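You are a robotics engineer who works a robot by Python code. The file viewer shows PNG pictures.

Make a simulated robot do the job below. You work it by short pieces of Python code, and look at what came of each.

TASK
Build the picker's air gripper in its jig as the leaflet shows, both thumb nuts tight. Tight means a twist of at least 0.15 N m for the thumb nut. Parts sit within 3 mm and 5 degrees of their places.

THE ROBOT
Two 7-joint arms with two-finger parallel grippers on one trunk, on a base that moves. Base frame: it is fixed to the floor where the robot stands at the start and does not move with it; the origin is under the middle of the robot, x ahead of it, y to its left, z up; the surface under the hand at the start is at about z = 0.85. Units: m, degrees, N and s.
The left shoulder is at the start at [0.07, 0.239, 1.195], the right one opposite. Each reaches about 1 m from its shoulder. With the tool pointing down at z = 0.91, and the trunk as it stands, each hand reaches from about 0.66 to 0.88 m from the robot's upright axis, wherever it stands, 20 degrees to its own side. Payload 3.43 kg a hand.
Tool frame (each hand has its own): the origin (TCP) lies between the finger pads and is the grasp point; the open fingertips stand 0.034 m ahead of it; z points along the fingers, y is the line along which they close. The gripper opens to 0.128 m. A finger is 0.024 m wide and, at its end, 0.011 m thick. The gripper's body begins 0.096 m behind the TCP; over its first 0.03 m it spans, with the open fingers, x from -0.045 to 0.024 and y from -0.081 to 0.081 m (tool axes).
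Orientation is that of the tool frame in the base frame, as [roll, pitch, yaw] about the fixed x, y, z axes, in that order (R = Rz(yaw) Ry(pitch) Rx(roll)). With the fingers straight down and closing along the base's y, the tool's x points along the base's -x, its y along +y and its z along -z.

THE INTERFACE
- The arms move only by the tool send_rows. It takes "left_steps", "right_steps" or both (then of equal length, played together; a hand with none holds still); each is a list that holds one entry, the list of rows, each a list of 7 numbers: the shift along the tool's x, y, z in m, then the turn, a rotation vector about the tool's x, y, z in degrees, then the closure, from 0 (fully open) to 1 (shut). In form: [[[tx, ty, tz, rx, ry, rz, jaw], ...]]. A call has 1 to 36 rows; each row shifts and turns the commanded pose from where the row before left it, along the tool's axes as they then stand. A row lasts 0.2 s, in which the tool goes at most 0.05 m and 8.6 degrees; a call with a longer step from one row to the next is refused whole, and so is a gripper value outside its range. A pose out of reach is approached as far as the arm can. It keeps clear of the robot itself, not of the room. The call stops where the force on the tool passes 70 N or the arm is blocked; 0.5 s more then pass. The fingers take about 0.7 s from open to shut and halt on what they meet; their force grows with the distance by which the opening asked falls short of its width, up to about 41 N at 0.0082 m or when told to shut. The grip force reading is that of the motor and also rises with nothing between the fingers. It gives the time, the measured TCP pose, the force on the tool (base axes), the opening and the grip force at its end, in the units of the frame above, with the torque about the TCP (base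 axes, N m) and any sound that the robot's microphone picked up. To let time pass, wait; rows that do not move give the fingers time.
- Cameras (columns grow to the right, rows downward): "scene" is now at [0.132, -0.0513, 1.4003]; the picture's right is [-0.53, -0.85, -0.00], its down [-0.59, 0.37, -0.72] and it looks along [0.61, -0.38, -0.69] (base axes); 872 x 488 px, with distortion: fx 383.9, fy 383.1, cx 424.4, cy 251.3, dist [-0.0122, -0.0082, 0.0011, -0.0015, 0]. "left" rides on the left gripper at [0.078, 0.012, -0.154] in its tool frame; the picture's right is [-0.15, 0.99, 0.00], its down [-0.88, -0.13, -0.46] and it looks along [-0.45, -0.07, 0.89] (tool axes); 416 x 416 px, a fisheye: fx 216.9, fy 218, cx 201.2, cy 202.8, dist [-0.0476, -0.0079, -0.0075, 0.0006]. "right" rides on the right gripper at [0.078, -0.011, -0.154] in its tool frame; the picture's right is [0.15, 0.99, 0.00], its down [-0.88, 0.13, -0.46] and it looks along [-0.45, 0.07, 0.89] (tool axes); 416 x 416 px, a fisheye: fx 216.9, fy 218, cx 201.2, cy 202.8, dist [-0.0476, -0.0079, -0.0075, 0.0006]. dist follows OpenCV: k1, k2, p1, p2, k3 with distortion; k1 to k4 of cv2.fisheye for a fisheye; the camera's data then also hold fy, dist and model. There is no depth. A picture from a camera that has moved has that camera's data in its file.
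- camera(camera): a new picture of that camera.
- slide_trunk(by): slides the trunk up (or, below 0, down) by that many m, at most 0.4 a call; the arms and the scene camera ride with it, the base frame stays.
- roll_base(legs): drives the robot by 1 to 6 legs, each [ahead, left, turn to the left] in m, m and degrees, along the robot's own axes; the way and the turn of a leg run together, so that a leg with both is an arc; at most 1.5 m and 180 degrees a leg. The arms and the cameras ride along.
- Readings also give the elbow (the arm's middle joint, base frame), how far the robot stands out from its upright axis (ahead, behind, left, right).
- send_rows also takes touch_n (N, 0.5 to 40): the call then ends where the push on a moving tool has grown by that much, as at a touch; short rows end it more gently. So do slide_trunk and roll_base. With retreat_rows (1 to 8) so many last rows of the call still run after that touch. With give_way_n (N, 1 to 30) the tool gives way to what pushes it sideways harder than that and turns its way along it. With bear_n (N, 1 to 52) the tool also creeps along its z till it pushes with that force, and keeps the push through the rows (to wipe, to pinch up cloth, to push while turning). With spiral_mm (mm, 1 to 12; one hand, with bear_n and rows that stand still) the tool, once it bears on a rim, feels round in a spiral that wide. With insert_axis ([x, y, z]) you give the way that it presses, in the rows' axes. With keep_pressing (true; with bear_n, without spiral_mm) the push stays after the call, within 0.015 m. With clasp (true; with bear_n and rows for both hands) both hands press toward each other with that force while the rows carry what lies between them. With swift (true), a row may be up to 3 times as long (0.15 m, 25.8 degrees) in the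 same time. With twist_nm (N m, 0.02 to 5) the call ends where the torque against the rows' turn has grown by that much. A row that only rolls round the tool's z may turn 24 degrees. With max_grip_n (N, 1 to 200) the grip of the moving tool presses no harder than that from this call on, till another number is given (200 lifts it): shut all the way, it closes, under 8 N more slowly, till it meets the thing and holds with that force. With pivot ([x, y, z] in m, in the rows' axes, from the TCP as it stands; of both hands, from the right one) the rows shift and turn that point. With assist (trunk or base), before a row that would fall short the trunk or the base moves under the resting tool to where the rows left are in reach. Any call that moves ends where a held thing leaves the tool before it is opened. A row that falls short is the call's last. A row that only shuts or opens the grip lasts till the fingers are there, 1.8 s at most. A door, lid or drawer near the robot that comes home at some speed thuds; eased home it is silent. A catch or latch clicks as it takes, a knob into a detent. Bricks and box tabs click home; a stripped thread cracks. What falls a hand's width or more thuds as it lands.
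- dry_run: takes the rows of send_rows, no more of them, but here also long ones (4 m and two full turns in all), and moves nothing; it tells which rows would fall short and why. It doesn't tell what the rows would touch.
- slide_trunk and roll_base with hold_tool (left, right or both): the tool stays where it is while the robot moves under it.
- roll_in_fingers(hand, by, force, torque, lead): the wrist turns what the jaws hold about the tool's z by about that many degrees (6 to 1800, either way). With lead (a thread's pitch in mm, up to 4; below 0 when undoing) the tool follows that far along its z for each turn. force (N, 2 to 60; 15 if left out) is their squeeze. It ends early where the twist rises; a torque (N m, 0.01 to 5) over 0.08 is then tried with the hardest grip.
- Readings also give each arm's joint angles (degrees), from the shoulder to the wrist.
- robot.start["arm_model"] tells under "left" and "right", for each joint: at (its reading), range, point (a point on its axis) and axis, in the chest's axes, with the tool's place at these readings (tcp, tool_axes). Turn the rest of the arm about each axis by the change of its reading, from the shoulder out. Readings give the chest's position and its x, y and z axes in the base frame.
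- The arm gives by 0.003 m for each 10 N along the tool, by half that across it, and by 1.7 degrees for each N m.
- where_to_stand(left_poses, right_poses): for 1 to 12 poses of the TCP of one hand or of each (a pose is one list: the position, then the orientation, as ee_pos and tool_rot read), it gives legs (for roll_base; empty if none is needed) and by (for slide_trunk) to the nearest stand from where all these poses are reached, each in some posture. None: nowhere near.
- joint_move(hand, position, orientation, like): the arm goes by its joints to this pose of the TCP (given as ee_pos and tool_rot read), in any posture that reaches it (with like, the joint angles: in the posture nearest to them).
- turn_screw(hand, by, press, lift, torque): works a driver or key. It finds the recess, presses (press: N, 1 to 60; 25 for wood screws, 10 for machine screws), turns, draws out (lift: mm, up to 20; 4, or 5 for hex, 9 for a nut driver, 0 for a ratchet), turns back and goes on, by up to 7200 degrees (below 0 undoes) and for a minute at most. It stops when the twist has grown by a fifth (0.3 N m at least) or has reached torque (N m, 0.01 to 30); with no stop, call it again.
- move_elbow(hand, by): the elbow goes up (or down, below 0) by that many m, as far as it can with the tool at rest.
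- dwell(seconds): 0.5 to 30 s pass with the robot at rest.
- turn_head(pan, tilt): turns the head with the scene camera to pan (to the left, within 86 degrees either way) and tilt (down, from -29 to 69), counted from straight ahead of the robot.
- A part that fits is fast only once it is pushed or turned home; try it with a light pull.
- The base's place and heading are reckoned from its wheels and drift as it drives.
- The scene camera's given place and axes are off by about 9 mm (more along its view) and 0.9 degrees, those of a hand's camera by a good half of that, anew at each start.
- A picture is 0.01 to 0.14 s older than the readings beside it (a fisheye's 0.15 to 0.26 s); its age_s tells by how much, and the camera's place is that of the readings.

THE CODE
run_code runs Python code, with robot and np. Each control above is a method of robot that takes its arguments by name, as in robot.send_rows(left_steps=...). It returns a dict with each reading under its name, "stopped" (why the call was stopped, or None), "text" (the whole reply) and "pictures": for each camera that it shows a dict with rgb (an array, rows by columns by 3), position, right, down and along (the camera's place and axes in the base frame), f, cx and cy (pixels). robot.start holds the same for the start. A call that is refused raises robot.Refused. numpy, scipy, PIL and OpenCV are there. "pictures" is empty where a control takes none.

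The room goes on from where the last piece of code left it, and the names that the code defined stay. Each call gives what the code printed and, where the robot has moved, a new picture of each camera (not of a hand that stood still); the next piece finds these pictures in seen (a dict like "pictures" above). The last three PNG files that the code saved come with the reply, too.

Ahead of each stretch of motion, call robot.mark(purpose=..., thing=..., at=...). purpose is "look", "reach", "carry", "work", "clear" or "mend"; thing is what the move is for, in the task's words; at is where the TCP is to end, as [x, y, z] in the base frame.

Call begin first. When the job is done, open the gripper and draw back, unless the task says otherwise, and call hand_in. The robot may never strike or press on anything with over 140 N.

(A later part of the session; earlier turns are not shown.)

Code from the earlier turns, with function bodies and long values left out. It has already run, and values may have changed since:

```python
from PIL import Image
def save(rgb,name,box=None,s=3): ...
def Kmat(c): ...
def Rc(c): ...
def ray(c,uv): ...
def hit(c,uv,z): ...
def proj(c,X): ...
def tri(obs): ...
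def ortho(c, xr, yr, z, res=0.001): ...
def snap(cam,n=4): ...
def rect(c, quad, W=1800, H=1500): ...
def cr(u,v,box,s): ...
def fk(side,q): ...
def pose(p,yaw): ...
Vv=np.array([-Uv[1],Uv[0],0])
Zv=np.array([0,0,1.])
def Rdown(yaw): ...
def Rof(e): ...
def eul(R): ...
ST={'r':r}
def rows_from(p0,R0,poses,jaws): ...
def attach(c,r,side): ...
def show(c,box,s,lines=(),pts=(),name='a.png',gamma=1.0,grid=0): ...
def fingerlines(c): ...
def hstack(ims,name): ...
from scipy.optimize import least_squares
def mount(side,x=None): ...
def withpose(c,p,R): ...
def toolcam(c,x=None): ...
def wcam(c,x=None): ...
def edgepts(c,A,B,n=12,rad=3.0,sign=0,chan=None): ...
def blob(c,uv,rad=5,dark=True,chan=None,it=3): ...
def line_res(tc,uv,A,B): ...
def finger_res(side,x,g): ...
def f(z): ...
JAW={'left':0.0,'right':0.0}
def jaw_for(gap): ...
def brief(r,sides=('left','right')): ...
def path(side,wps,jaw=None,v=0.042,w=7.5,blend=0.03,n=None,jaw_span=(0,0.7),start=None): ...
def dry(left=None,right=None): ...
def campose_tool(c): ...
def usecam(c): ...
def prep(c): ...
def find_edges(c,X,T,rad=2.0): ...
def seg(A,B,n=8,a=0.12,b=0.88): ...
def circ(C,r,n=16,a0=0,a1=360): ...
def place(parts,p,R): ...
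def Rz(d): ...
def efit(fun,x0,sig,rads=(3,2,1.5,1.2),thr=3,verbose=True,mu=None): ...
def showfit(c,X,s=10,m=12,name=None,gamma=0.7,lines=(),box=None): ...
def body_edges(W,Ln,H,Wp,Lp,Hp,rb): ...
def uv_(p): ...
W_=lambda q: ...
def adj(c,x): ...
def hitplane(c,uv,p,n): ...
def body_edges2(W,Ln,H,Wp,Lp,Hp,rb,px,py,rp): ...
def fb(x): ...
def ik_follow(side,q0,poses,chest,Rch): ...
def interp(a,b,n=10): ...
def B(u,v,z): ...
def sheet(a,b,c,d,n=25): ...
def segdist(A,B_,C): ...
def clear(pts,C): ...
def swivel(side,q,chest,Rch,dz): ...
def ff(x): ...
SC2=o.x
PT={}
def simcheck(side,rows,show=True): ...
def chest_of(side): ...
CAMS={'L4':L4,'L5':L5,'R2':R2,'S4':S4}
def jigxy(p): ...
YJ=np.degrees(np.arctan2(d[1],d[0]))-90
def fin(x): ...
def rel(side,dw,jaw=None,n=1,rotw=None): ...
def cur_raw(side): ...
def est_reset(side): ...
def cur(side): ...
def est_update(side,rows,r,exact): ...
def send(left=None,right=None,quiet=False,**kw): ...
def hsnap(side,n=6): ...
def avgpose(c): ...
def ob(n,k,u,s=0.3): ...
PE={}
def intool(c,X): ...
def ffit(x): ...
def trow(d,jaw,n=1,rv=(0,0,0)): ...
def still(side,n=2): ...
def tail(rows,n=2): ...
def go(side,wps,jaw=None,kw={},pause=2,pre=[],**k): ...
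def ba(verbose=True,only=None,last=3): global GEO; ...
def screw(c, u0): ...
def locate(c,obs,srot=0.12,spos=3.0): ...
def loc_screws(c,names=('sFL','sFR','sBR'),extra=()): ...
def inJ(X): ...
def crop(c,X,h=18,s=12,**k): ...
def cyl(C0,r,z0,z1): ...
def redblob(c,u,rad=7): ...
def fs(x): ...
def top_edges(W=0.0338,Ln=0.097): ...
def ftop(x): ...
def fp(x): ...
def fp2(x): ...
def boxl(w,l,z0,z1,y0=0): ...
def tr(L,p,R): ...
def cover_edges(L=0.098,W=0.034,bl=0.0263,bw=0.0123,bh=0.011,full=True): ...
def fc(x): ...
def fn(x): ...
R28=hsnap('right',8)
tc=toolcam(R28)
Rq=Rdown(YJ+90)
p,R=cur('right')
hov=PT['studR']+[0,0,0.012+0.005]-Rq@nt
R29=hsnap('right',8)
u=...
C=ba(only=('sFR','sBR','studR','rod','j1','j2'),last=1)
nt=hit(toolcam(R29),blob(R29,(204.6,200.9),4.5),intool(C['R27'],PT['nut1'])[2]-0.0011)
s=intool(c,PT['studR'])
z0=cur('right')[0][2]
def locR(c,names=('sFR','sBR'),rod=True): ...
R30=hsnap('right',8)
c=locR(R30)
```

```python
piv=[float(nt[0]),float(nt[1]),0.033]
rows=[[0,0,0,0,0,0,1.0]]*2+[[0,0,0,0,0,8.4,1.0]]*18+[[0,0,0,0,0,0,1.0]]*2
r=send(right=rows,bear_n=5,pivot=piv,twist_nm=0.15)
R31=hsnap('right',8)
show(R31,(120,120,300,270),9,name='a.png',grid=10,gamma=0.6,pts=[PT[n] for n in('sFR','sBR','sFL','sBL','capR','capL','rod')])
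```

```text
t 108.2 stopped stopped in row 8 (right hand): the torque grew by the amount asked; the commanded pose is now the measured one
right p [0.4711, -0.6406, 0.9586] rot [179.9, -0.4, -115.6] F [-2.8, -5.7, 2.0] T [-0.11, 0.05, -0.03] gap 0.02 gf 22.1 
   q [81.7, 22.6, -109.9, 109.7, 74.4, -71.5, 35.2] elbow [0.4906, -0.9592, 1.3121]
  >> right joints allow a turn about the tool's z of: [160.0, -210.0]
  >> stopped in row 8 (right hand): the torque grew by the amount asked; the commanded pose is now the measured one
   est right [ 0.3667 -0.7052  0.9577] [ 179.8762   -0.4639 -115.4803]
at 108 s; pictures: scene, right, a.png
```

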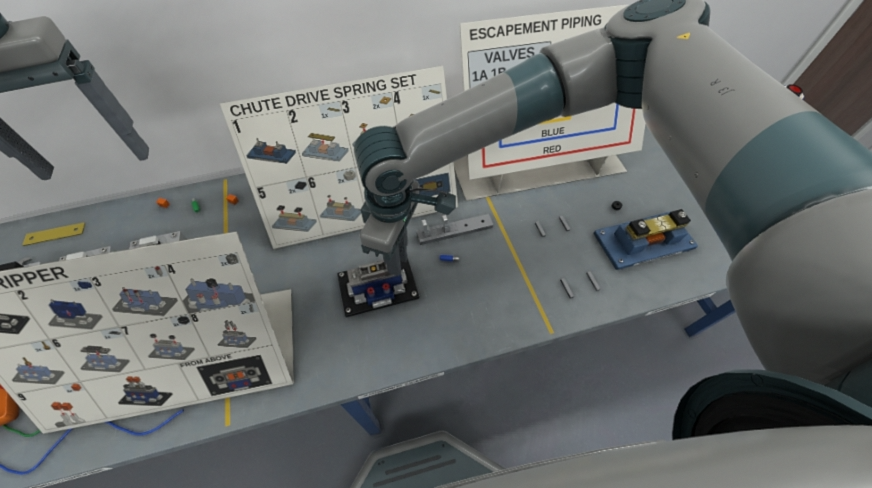

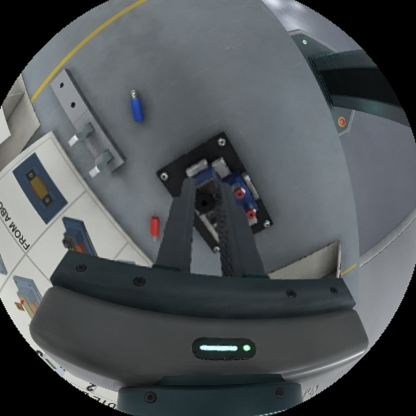

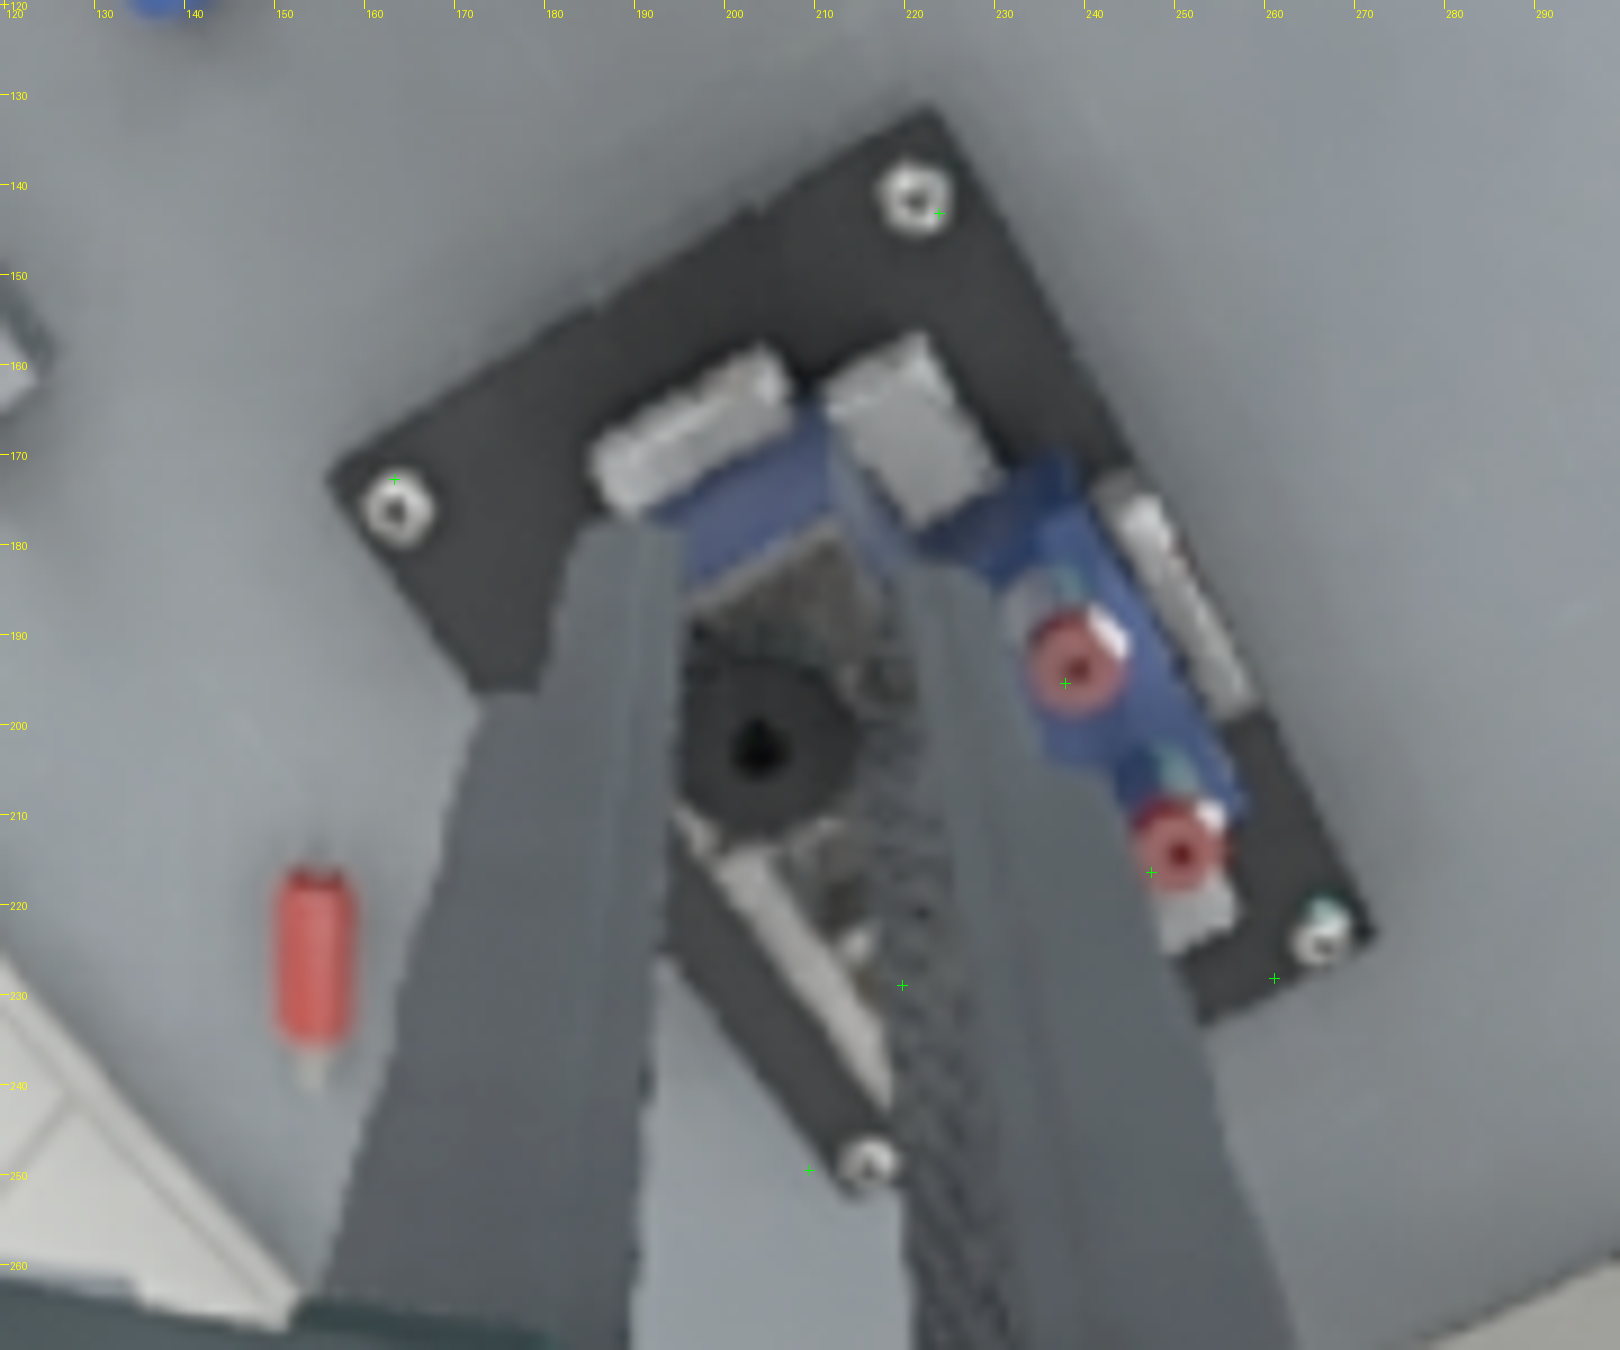

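```python
r=robot.dwell(seconds=0.5);ST['r']=r;brief(r,['right']);est_update('right',[],r,True)
R32=hsnap('right',8)
c=loc_screws(R32,('sFR','sBR','sFL'))
print('tool',uv_(c['tp']),eul(c['tR']),'stud in tool',intool(c,PT['studR']),'hole px',blob(R32,(204,202),4.5))
c1=locate(R31,[(PT[n],screw(R31,u),.25) for n,u in(('sFR',(221.3,141.5)),('sBR',(163.7,176)),('sFL',(266.5,223.8)),('sBL',(216,249)))],srot=3)
print('stale: tool',uv_(c1['tp']),eul(c1['tR']),'stud in tool',intool(c1,PT['studR']))
hstack([show(R31,(170,165,240,235),12,name=None,grid=10,gamma=0.5),show(R32,(170,165,240,235),12,name=None,grid=10,gamma=0.5)],'a.png')
S7=snap('scene',6);show(S7,(330,225,430,320),13,name='b.png',grid=10,gamma=0.6)
```

```text
t 108.8 stopped None
right p [0.4708, -0.6406, 0.9585] rot [-179.9, -0.3, -115.7] F [-1.5, -6.6, 3.0] T [-0.11, 0.07, 0.01] gap 0.0199 gf 22.8 
   q [81.7, 22.6, -109.9, 109.9, 74.0, -71.5, 35.6] elbow [0.4901, -0.9577, 1.3153]
   reading-expected mm [0.1 0.  0.1] deg [ 0.   -0.31 -0.14]
   locate: shift [ 0.4 -0.3 -0.5] rot [-0.02 -0.01  0.03] res [[0.0, 0.1], [-0.1, 0.0], [0.1, -0.1]]
tool [ 0.3672 -0.7055  0.9573] [-179.981    -0.3855 -115.5187] stud in tool [-0.0093 -0.0001  0.0383] hole px [203.8969 202.7864]
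   locate: shift [ 0.3  0.2 -0.2] rot [ 0.1   0.07 -4.9 ] res [[0.0, -0.0], [-0.0, -0.0], [-0.1, 0.1], [0.1, -0.0]]
stale: tool [ 0.367  -0.705   0.9576] [ 179.7575   -0.431  -120.3812] stud in tool [-0.0091  0.0001  0.0385]
at 109 s; pictures: scene, a.png, b.png
```

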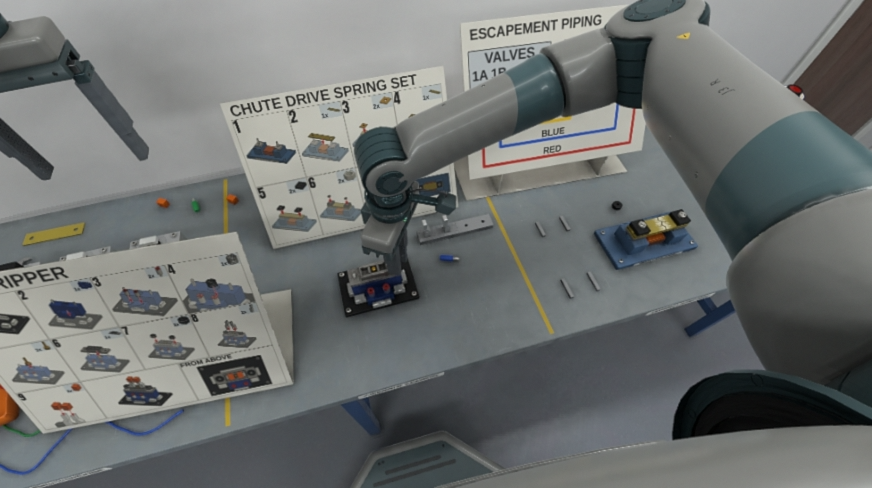

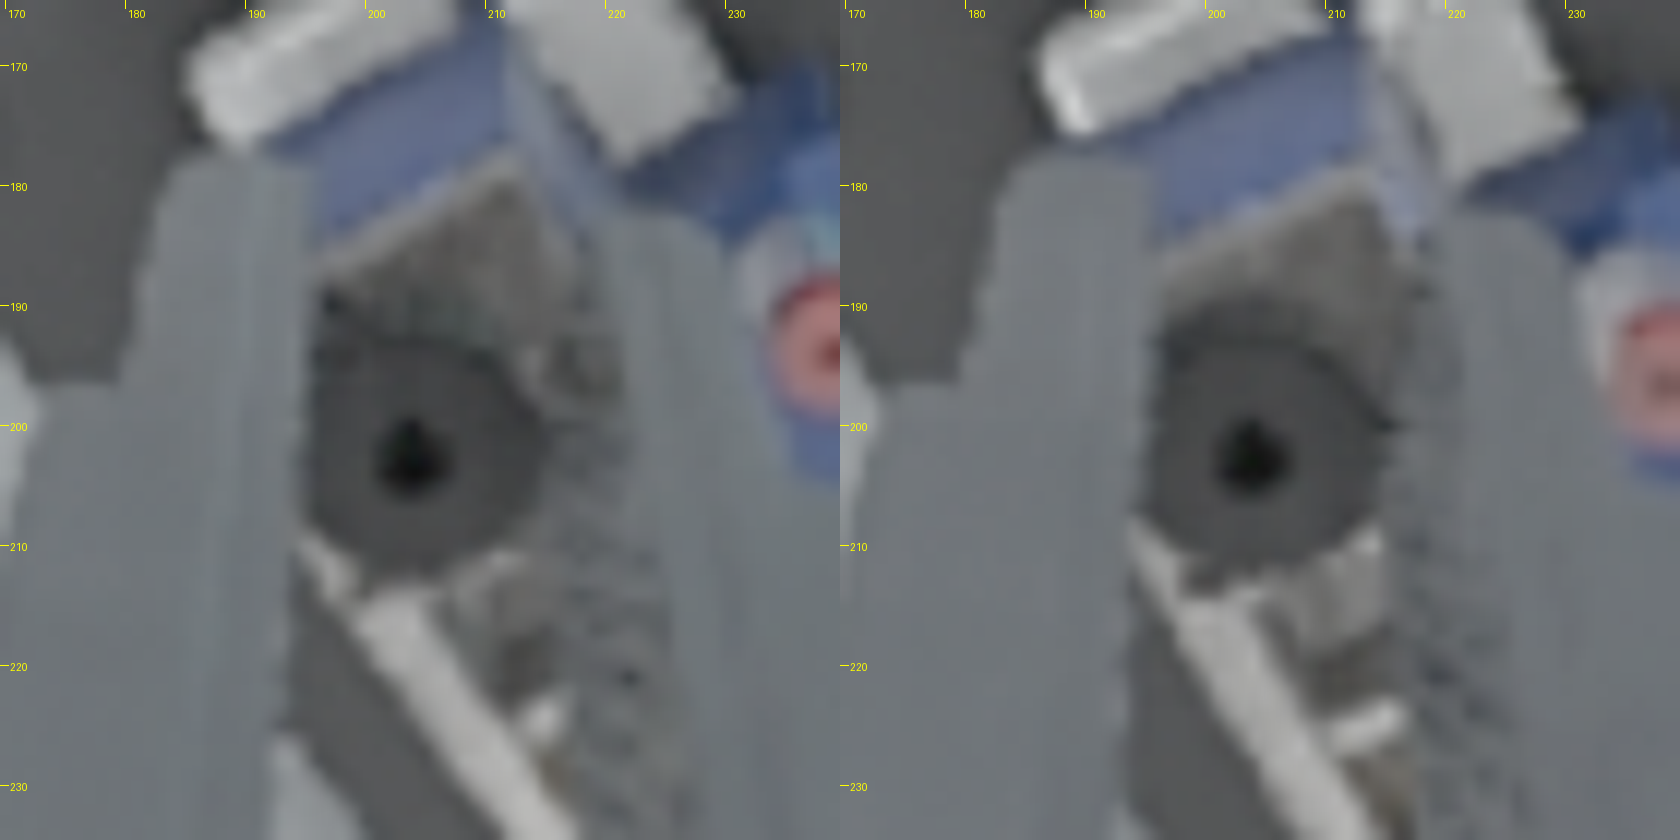

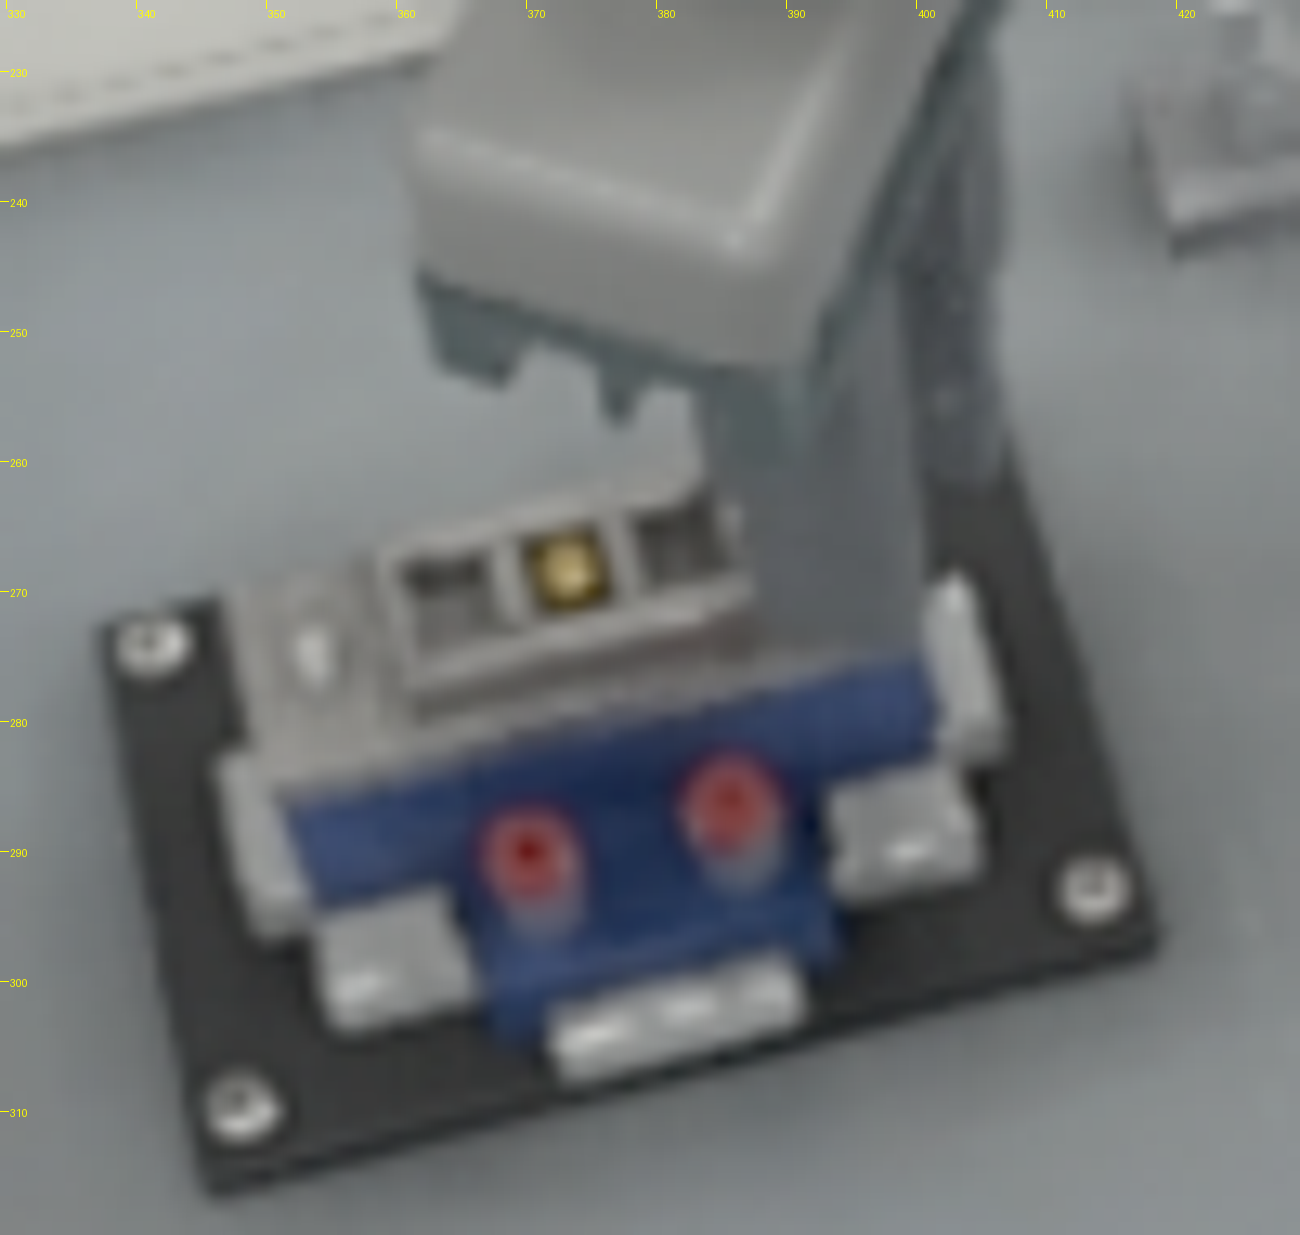

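```python
R32c=c
def locedge(cam): return cam
C=ba(False)
R26c=C['R26'];R27c=C['R27'];R29c=C['R29']
def cov(x):
    p=np.array([x[0],x[1],x[2]]);R=Rz(x[3]);bw,bl,bh=x[4:7];w,l=0.017,0.049
    E26=[seg([-w,-l,0],[w,-l,0],6),seg([-w,l,0],[w,l,0],6),seg([-bw,-bl,bh],[-bw,bl,bh],10),seg([bw,-bl,bh],[bw,bl,bh],10),seg([w,-l,0],[w,-0.03,0],5),seg([w,l,0],[w,0.03,0],4)]
    E27=[seg([-w,l,0],[w,l,0],8),seg([w,l,0],[w,0.03,0],5),seg([-w,l,0],[-w,-0.02,0],8),seg([bw,bl,bh],[bw,-0.02,bh],10),seg([-bw,bl,bh],[-bw,-0.02,bh],10),seg([-bw,bl,bh],[-0.008,bl,bh],3),seg([bw,bl,bh],[0.008,bl,bh],3)]
    E32=[seg([-bw,-0.022,bh],[-bw,-0.02,bh],1)]
    return [(R26c,*place(E26,p,R)),(R27c,*place(E27,p,R)),(R32c,*place([seg([bw,-0.02,bh],[bw,0.02,bh],8),seg([-w,-l,0],[0.002,-l,0],5)],p,R))]
ctr=(PT['studL']+PT['studR'])/2
xv=efit(cov,[ctr[0],ctr[1],0.911,YJ,0.0126,0.0263,0.0106],[.001,.001,.003,.5,.001,.001,.003],rads=(1.5,1.2,1.0));print(uv_(xv[:3]),'boss top',xv[2]+xv[6])
o=cov(xv)
showfit(o[0][0],o[0][1],12,name='a.png');showfit(o[1][0],o[1][1],12,name='b.png');showfit(o[2][0],o[2][1],12,name='c.png')
```

```text
x [ 0.4698 -0.5948  0.9101 10.0282  0.0129  0.0257  0.0119] 
sd [0.0001 0.0001 0.0003 0.1081 0.     0.0002 0.0003] rms px 0.41 n 89 / 101
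[ 0.3721 -0.6603  0.9101] boss top 0.921933353670642
at 109 s; pictures: a.png, b.png, c.png
```

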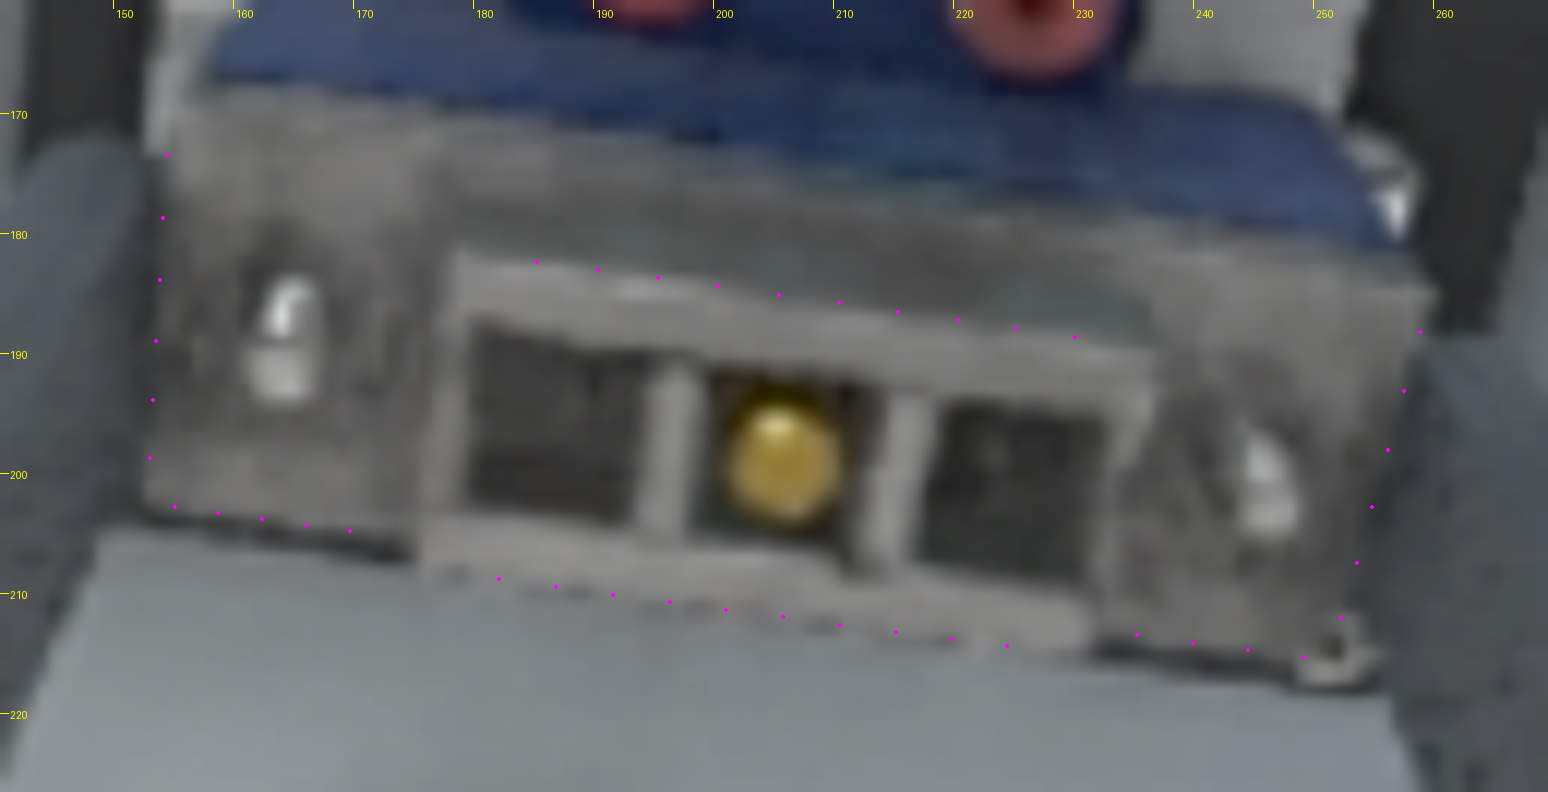

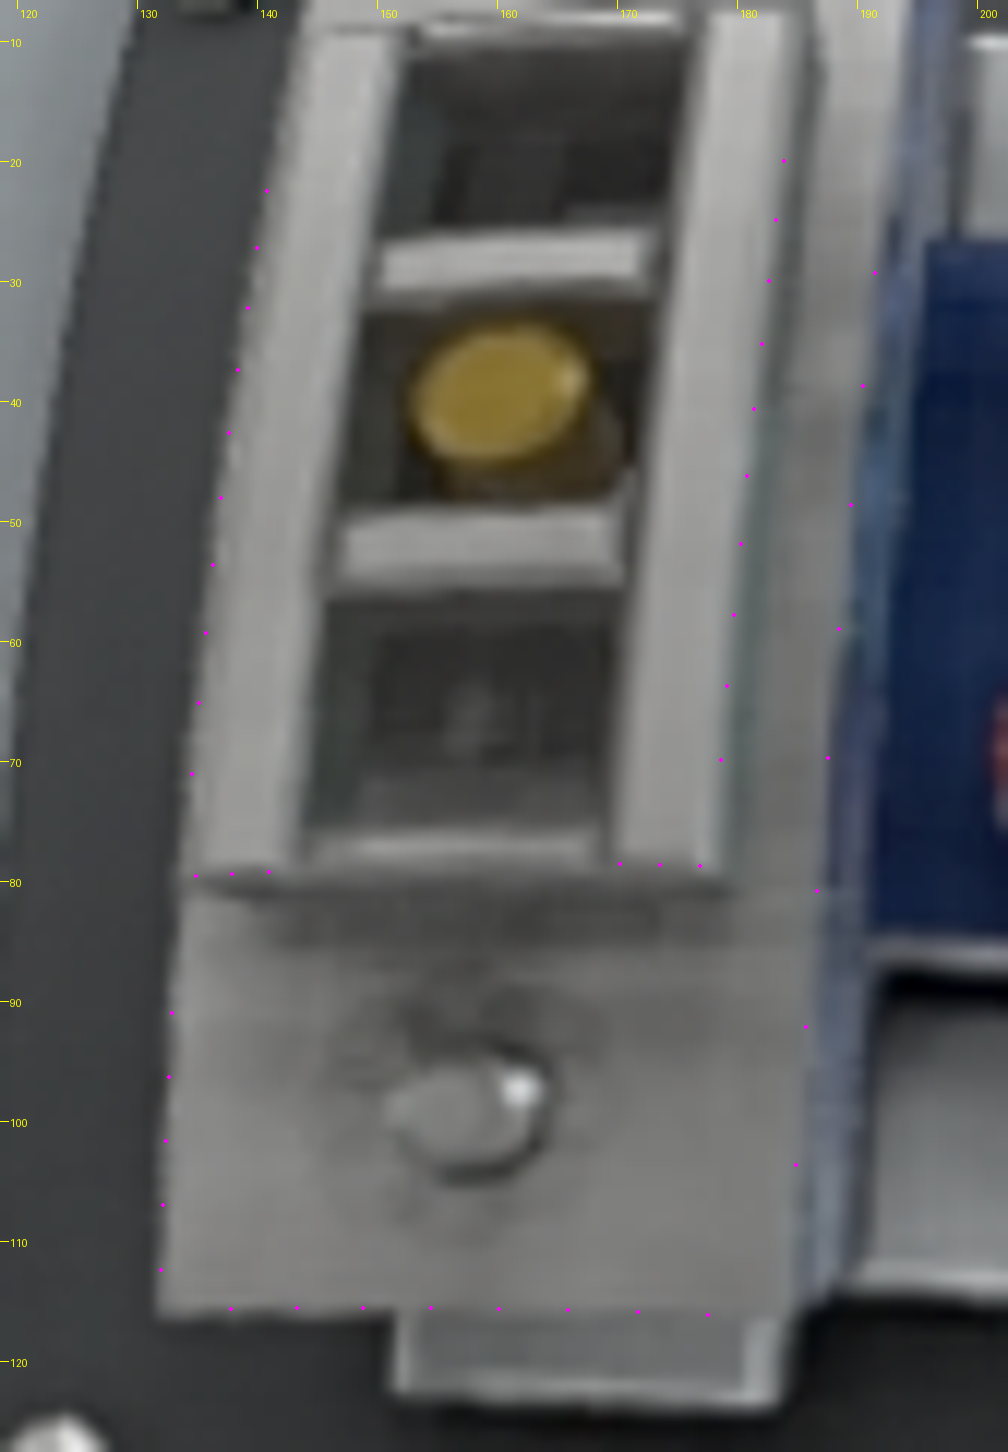

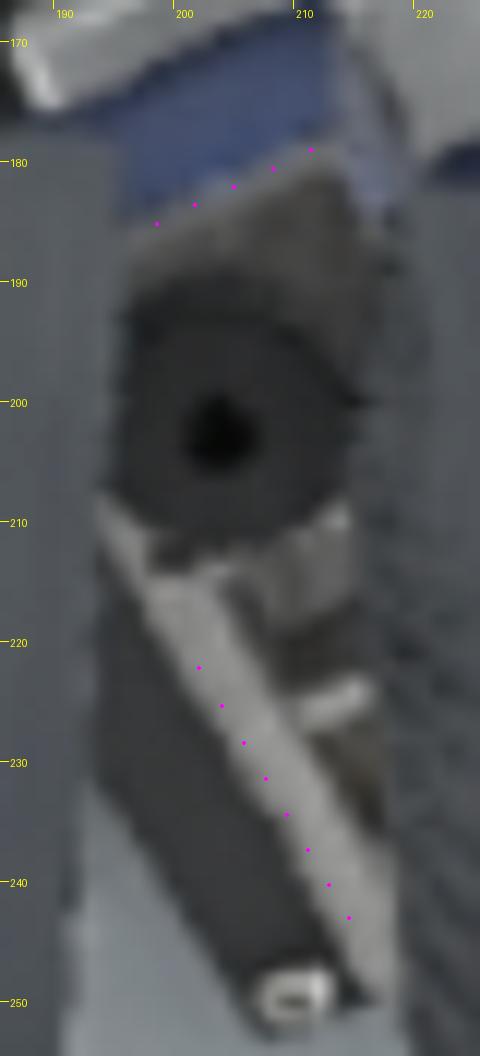

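```python
STUD={'R':np.r_[(xv[:3]+Rz(xv[3])@[0,-0.038,0])[:2]*0.5+PT['studR'][:2]*0.5,0.919],'L':np.r_[(xv[:3]+Rz(xv[3])@[0,0.038,0])[:2]*0.5+PT['studL'][:2]*0.5,0.919]}
print(uv_(STUD['R']),uv_(STUD['L']))
R32c=loc_screws(R32,('sFR','sBR','sFL'))
def yaw_of(R): return np.degrees(np.arctan2(-R[1,0],-R[0,0]))
def nutpose(which,th,z,sx):
    R=Rdown(YJ+90-th);return np.r_[STUD[which][:2],z]-R@np.array([sx,0,0]),R
JO=jaw_for(0.0262);JC=jaw_for(0.0184)
th0=YJ+90-yaw_of(R32c['tR']);print('theta now',th0)
ths=np.linspace(th0,-24,8)[1:];zs_=np.interp(ths,[-24,20,th0],[0.9495,R32c['tp'][2],R32c['tp'][2]])
poses=[nutpose('R',t,z,-0.0087) for t,z in zip(ths,zs_)]
rows=[[0,0,0,0,0,0,JO]]+tail(rows_from(R32c['tp'],R32c['tR'],poses,[JO]*7),3)
print(np.round(rows,4))
r=send(right=rows,max_grip_n=200)
R33=hsnap('right',8)
show(R33,(120,120,300,270),9,name='a.png',grid=10,gamma=0.55,pts=[PT[n] for n in('sFR','sBR','sFL','sBL','capR','capL','rod')])
```

```text
[ 0.3726 -0.6982  0.919 ] [ 0.3713 -0.6223  0.919 ]
   locate: shift [ 0.4 -0.3 -0.5] rot [-0.02 -0.01  0.03] res [[0.0, 0.1], [-0.1, 0.0], [0.1, -0.1]]
theta now 35.39659293165016
[[ 0.      0.      0.      0.      0.      0.      0.7953]
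 [-0.0005 -0.0016 -0.      0.0096 -0.3863 -8.4851  0.7953]
 [-0.0001 -0.0013  0.0003 -0.      0.     -8.4852  0.7953]
 [-0.0001 -0.0013  0.0015  0.      0.     -8.4852  0.7953]
 [-0.0001 -0.0013  0.0015  0.      0.     -8.4852  0.7953]
 [-0.0001 -0.0013  0.0015 -0.      0.     -8.4852  0.7953]
 [-0.0001 -0.0013  0.0015  0.      0.     -8.4852  0.7953]
 [-0.0001 -0.0013  0.0015  0.      0.     -8.4852  0.7953]
 [ 0.      0.      0.      0.      0.      0.      0.7953]
 [ 0.      0.      0.      0.      0.      0.      0.7953]
 [ 0.      0.      0.      0.      0.      0.      0.7953]]
t 112.2 stopped None
right p [0.4799, -0.6376, 0.9487] rot [-179.6, 0.3, -56.0] F [-0.1, 0.8, 0.1] T [0.01, 0.02, -0.01] gap 0.0262 gf 0.0 
   q [84.6, 21.2, -115.1, 108.0, 75.3, -65.6, -24.1] elbow [0.4953, -0.9497, 1.3313]
  >> right joints allow a turn about the tool's z of: [220.0, -150.0]
   reading-expected mm [ 0.6  2.  -1.5] deg [ 0.43 -0.29  0.18]
   est right [ 0.376  -0.7051  0.9495] [-179.8533    0.116   -56.0949]
at 112 s; pictures: scene, right, a.png
```

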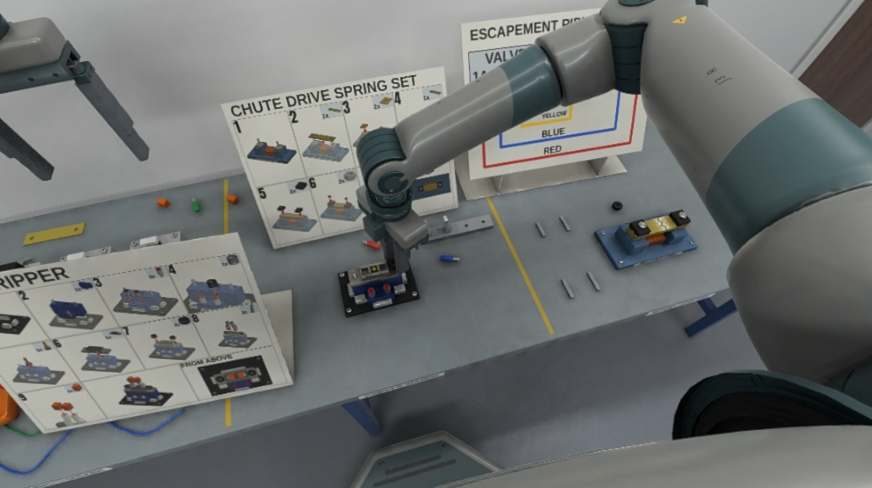

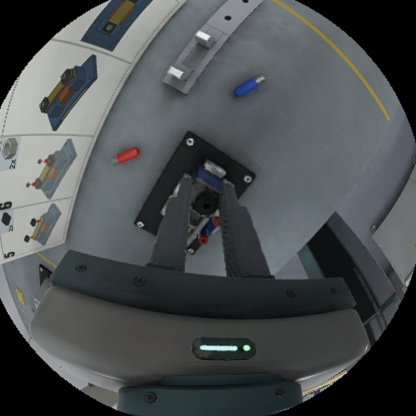

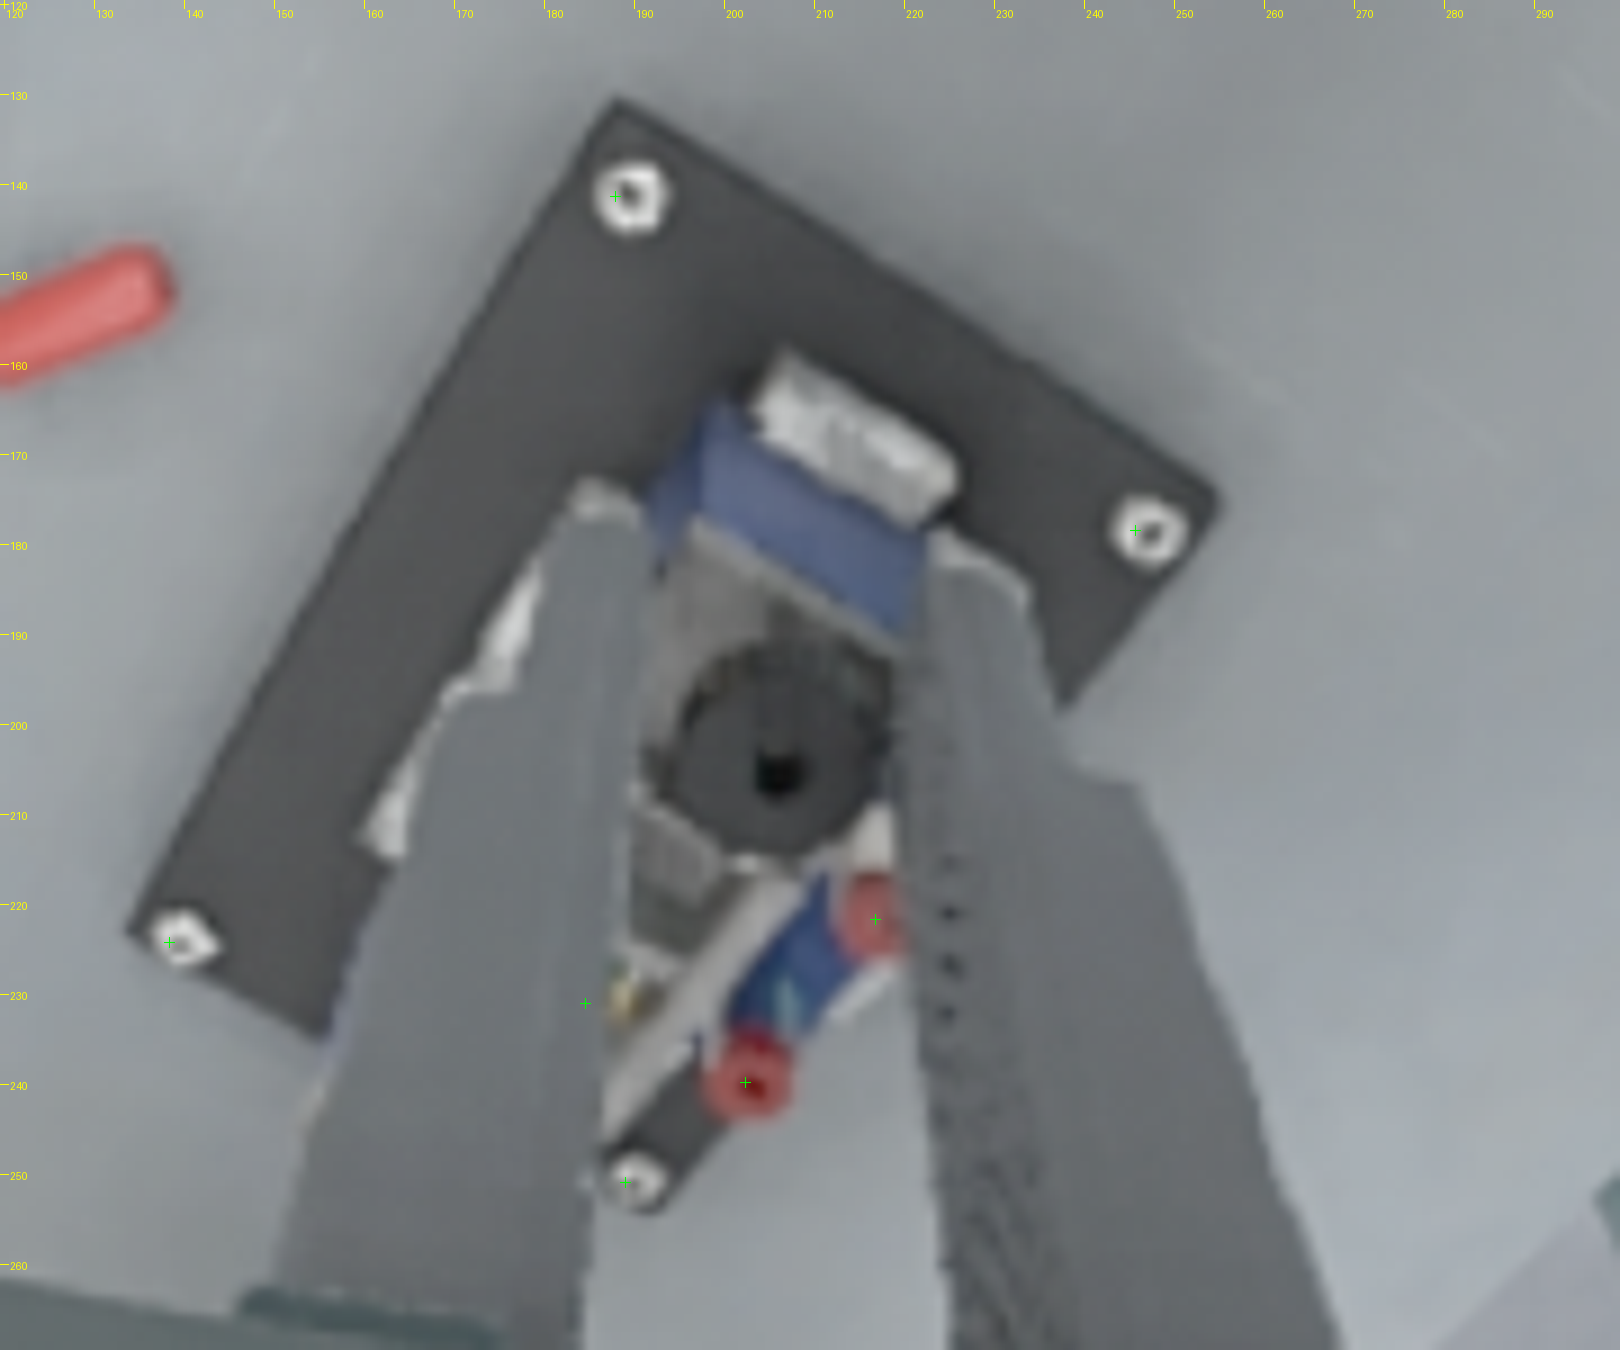

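```python
def nutstate(c,which,names,uguess=None):
    c=loc_screws(c,names)
    A=intool(c,STUD[which]);ax=c['tR'].T@Zv
    u=blob(c,proj(c,STUD[which]+[0,0,0.007]) if uguess is None else uguess,4.5)
    o=least_squares(lambda h:proj(c,STUD[which]+[0,0,h[0]])-u,[0.008])
    th=YJ+90-yaw_of(c['tR'])
    print('   theta %.1f tool z %.4f stud in tool'%(th,c['tp'][2]),A,'nut top z %.4f'%(0.919+o.x[0]),'res',np.round(o.fun,2))
    return c,th,A,0.919+o.x[0]
c33,th,A,zn=nutstate(R33,'R',('sFR','sBR','sBL'))
SX=-0.0087;ZN=0.9495
def stroke_rows(c,which,th_a,th_b,n,jc,jo,sx,z,nrow=7,first_fix=True):
    """from the located pose: n strokes; each: shut, turn clockwise th_a->th_b, open, swing back"""
    P_=[];J_=[]
    def add(t,j):P_.append(nutpose(which,t,z,sx));J_.append(j)
    if first_fix:add(th_a,jo)
    for k in range(n):
        add(th_a,jc)
        for t in np.linspace(th_a,th_b,nrow+1)[1:]:add(t,jc)
        add(th_b,jc);add(th_b,jo)
        for t in np.linspace(th_b,th_a,nrow+1)[1:]:add(t,jo)
    rows=rows_from(c['tp'],c['tR'],P_,J_)
    return [[0.0 if abs(x)<1e-9 else x for x in w] for w in rows]
rows=stroke_rows(c33,'R',-28,28,2,JC,JO,SX,ZN)
print(len(rows))
r=send(right=rows[:35]+[[0,0,0,0,0,0,JO]],twist_nm=0.12)
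r=robot.dwell(seconds=0.5);ST['r']=r
R34=hsnap('right',8);c34,th,A,zn=nutstate(R34,'R',('sFR','sBR','sBL'))
show(R34,(165,165,245,235),14,name='a.png',grid=10,gamma=0.5)
```

```text
locate: shift [1.7 0.8 0.7] rot [ 0.04 -0.02  0.03] res [[-0.2, -0.1], [0.1, -0.1], [-0.0, 0.2]]
   theta -24.1 tool z 0.9502 stud in tool [-0.0075  0.0021  0.0312] nut top z 0.9308 res [ 0.25 -0.01]
35
t 120.5 stopped None
right p [0.4812, -0.6387, 0.9478] rot [-179.8, 0.0, -52.1] F [0.1, 0.0, 0.1] T [-0.02, 0.01, -0.01] gap 0.0265 gf 0.1 
   q [85.9, 20.7, -116.3, 108.2, 76.2, -65.0, -27.6] elbow [0.4949, -0.9426, 1.3334]
  >> right joints allow a turn about the tool's z of: [210.0, -140.0]
   reading-expected mm [ 1.5  1.9 -1.3] deg [ 0.06 -0.24  0.07]
   est right [ 0.3756 -0.7062  0.9485] [-179.9756   -0.0373  -52.1318]
   locate: shift [ 0.5  1.2 -4.9] rot [-0.07  0.04 -0.03] res [[0.2, 0.7], [-0.8, -0.0], [0.1, -1.1]]
   theta -28.0 tool z 0.9436 stud in tool [-0.0076 -0.0003  0.0246] nut top z 0.9262 res [-1.36  0.02]
at 121 s; pictures: scene, right, a.png
```

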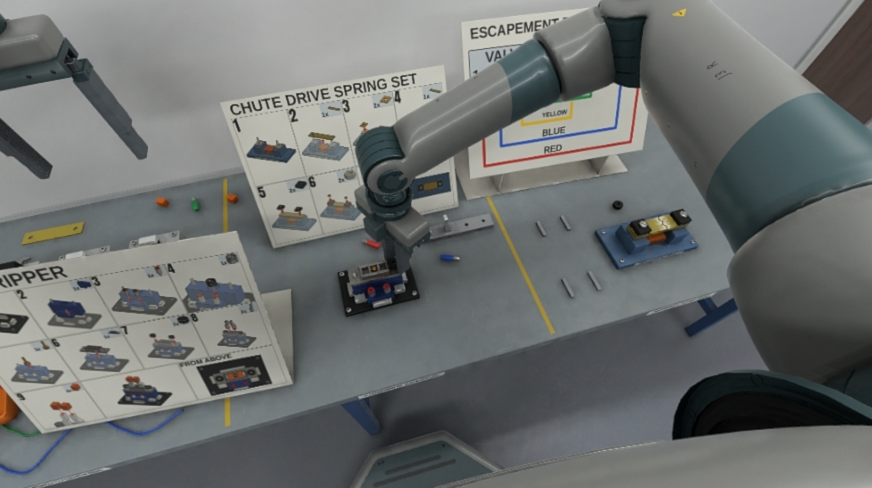

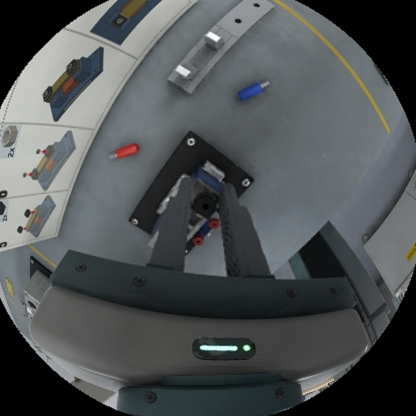

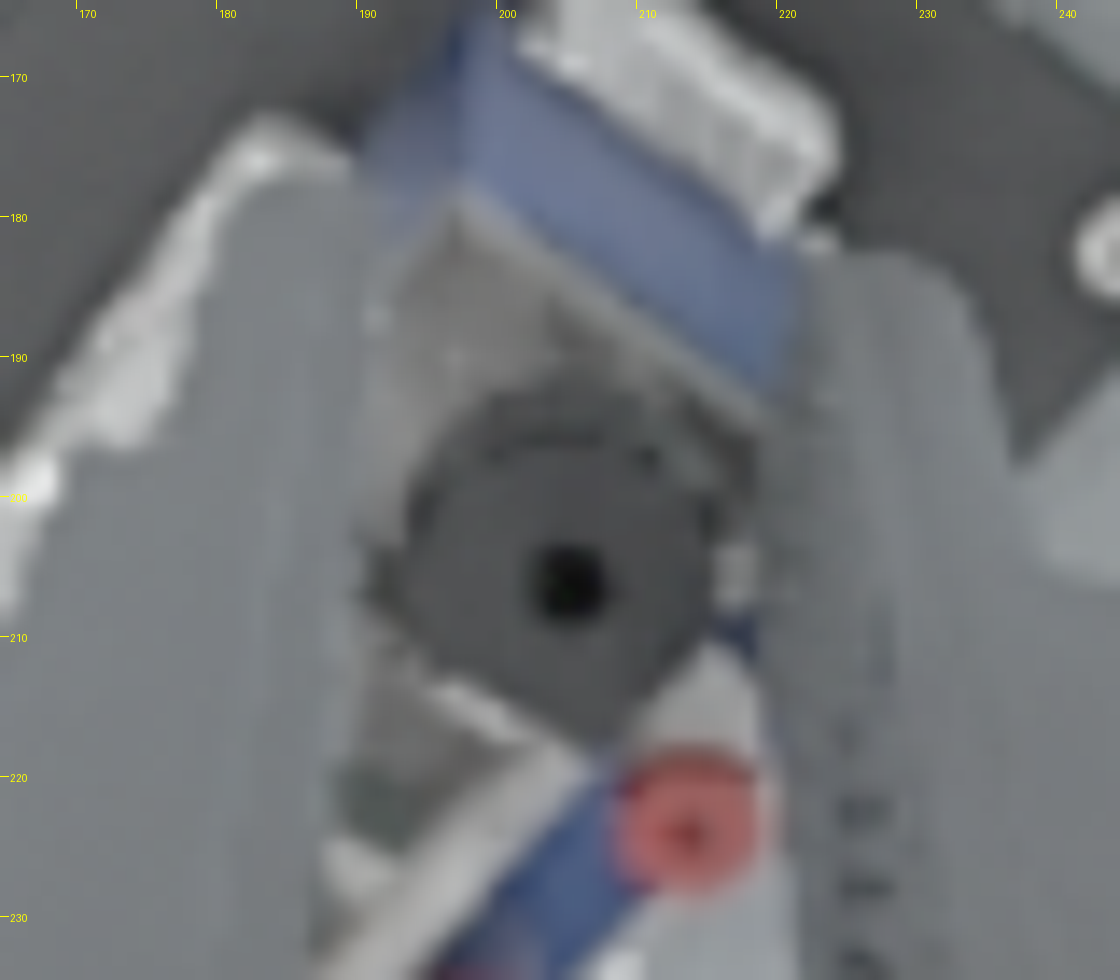

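```python
c=hsnap('right',8);S=snap('scene',6)
a=show(c,(120,130,330,340),4,name='a.png',gamma=0.8,grid=20,pts=[PT[n] for n in('sFL','sFR','sBL','sBR','capL','capR','rod')]+[STUD['L'],STUD['R']])
Sa=adj(S,SC2+PE['S4']);u=proj(Sa,STUD['R']);print(u)
show(Sa,(int(u[0]-90),int(u[1]-70),int(u[0]+90),int(u[1]+70)),5,name='b.png',gamma=0.8,grid=20)
Image.fromarray(S['rgb']).save('c.png')
print(JC,JO,SX,ZN);brief(ST['r'])
```

```text
[393.2502 264.0597]
0.85625 0.7953125 -0.0087 0.9495
t 121.0 stopped None
left p [0.5232, -0.2518, 1.2172] rot [179.9, 0.4, -170.0] F [0.1, -0.4, -0.2] T [-0.02, 0.01, -0.01] gap 0.1116 gf 0.2 
   q [115.8, 48.3, -115.9, 100.8, -75.0, 80.8, -131.1] elbow [0.2341, -0.0712, 1.5001]
right p [0.4813, -0.6387, 0.948] rot [-179.8, 0.0, -52.3] F [-0.5, 0.7, -0.4] T [0.0, -0.01, 0.01] gap 0.0265 gf 0.1 
   q [85.9, 20.8, -116.3, 108.2, 76.2, -65.0, -27.5] elbow [0.4949, -0.9426, 1.3334]
at 121 s; pictures: a.png, b.png, c.png
```

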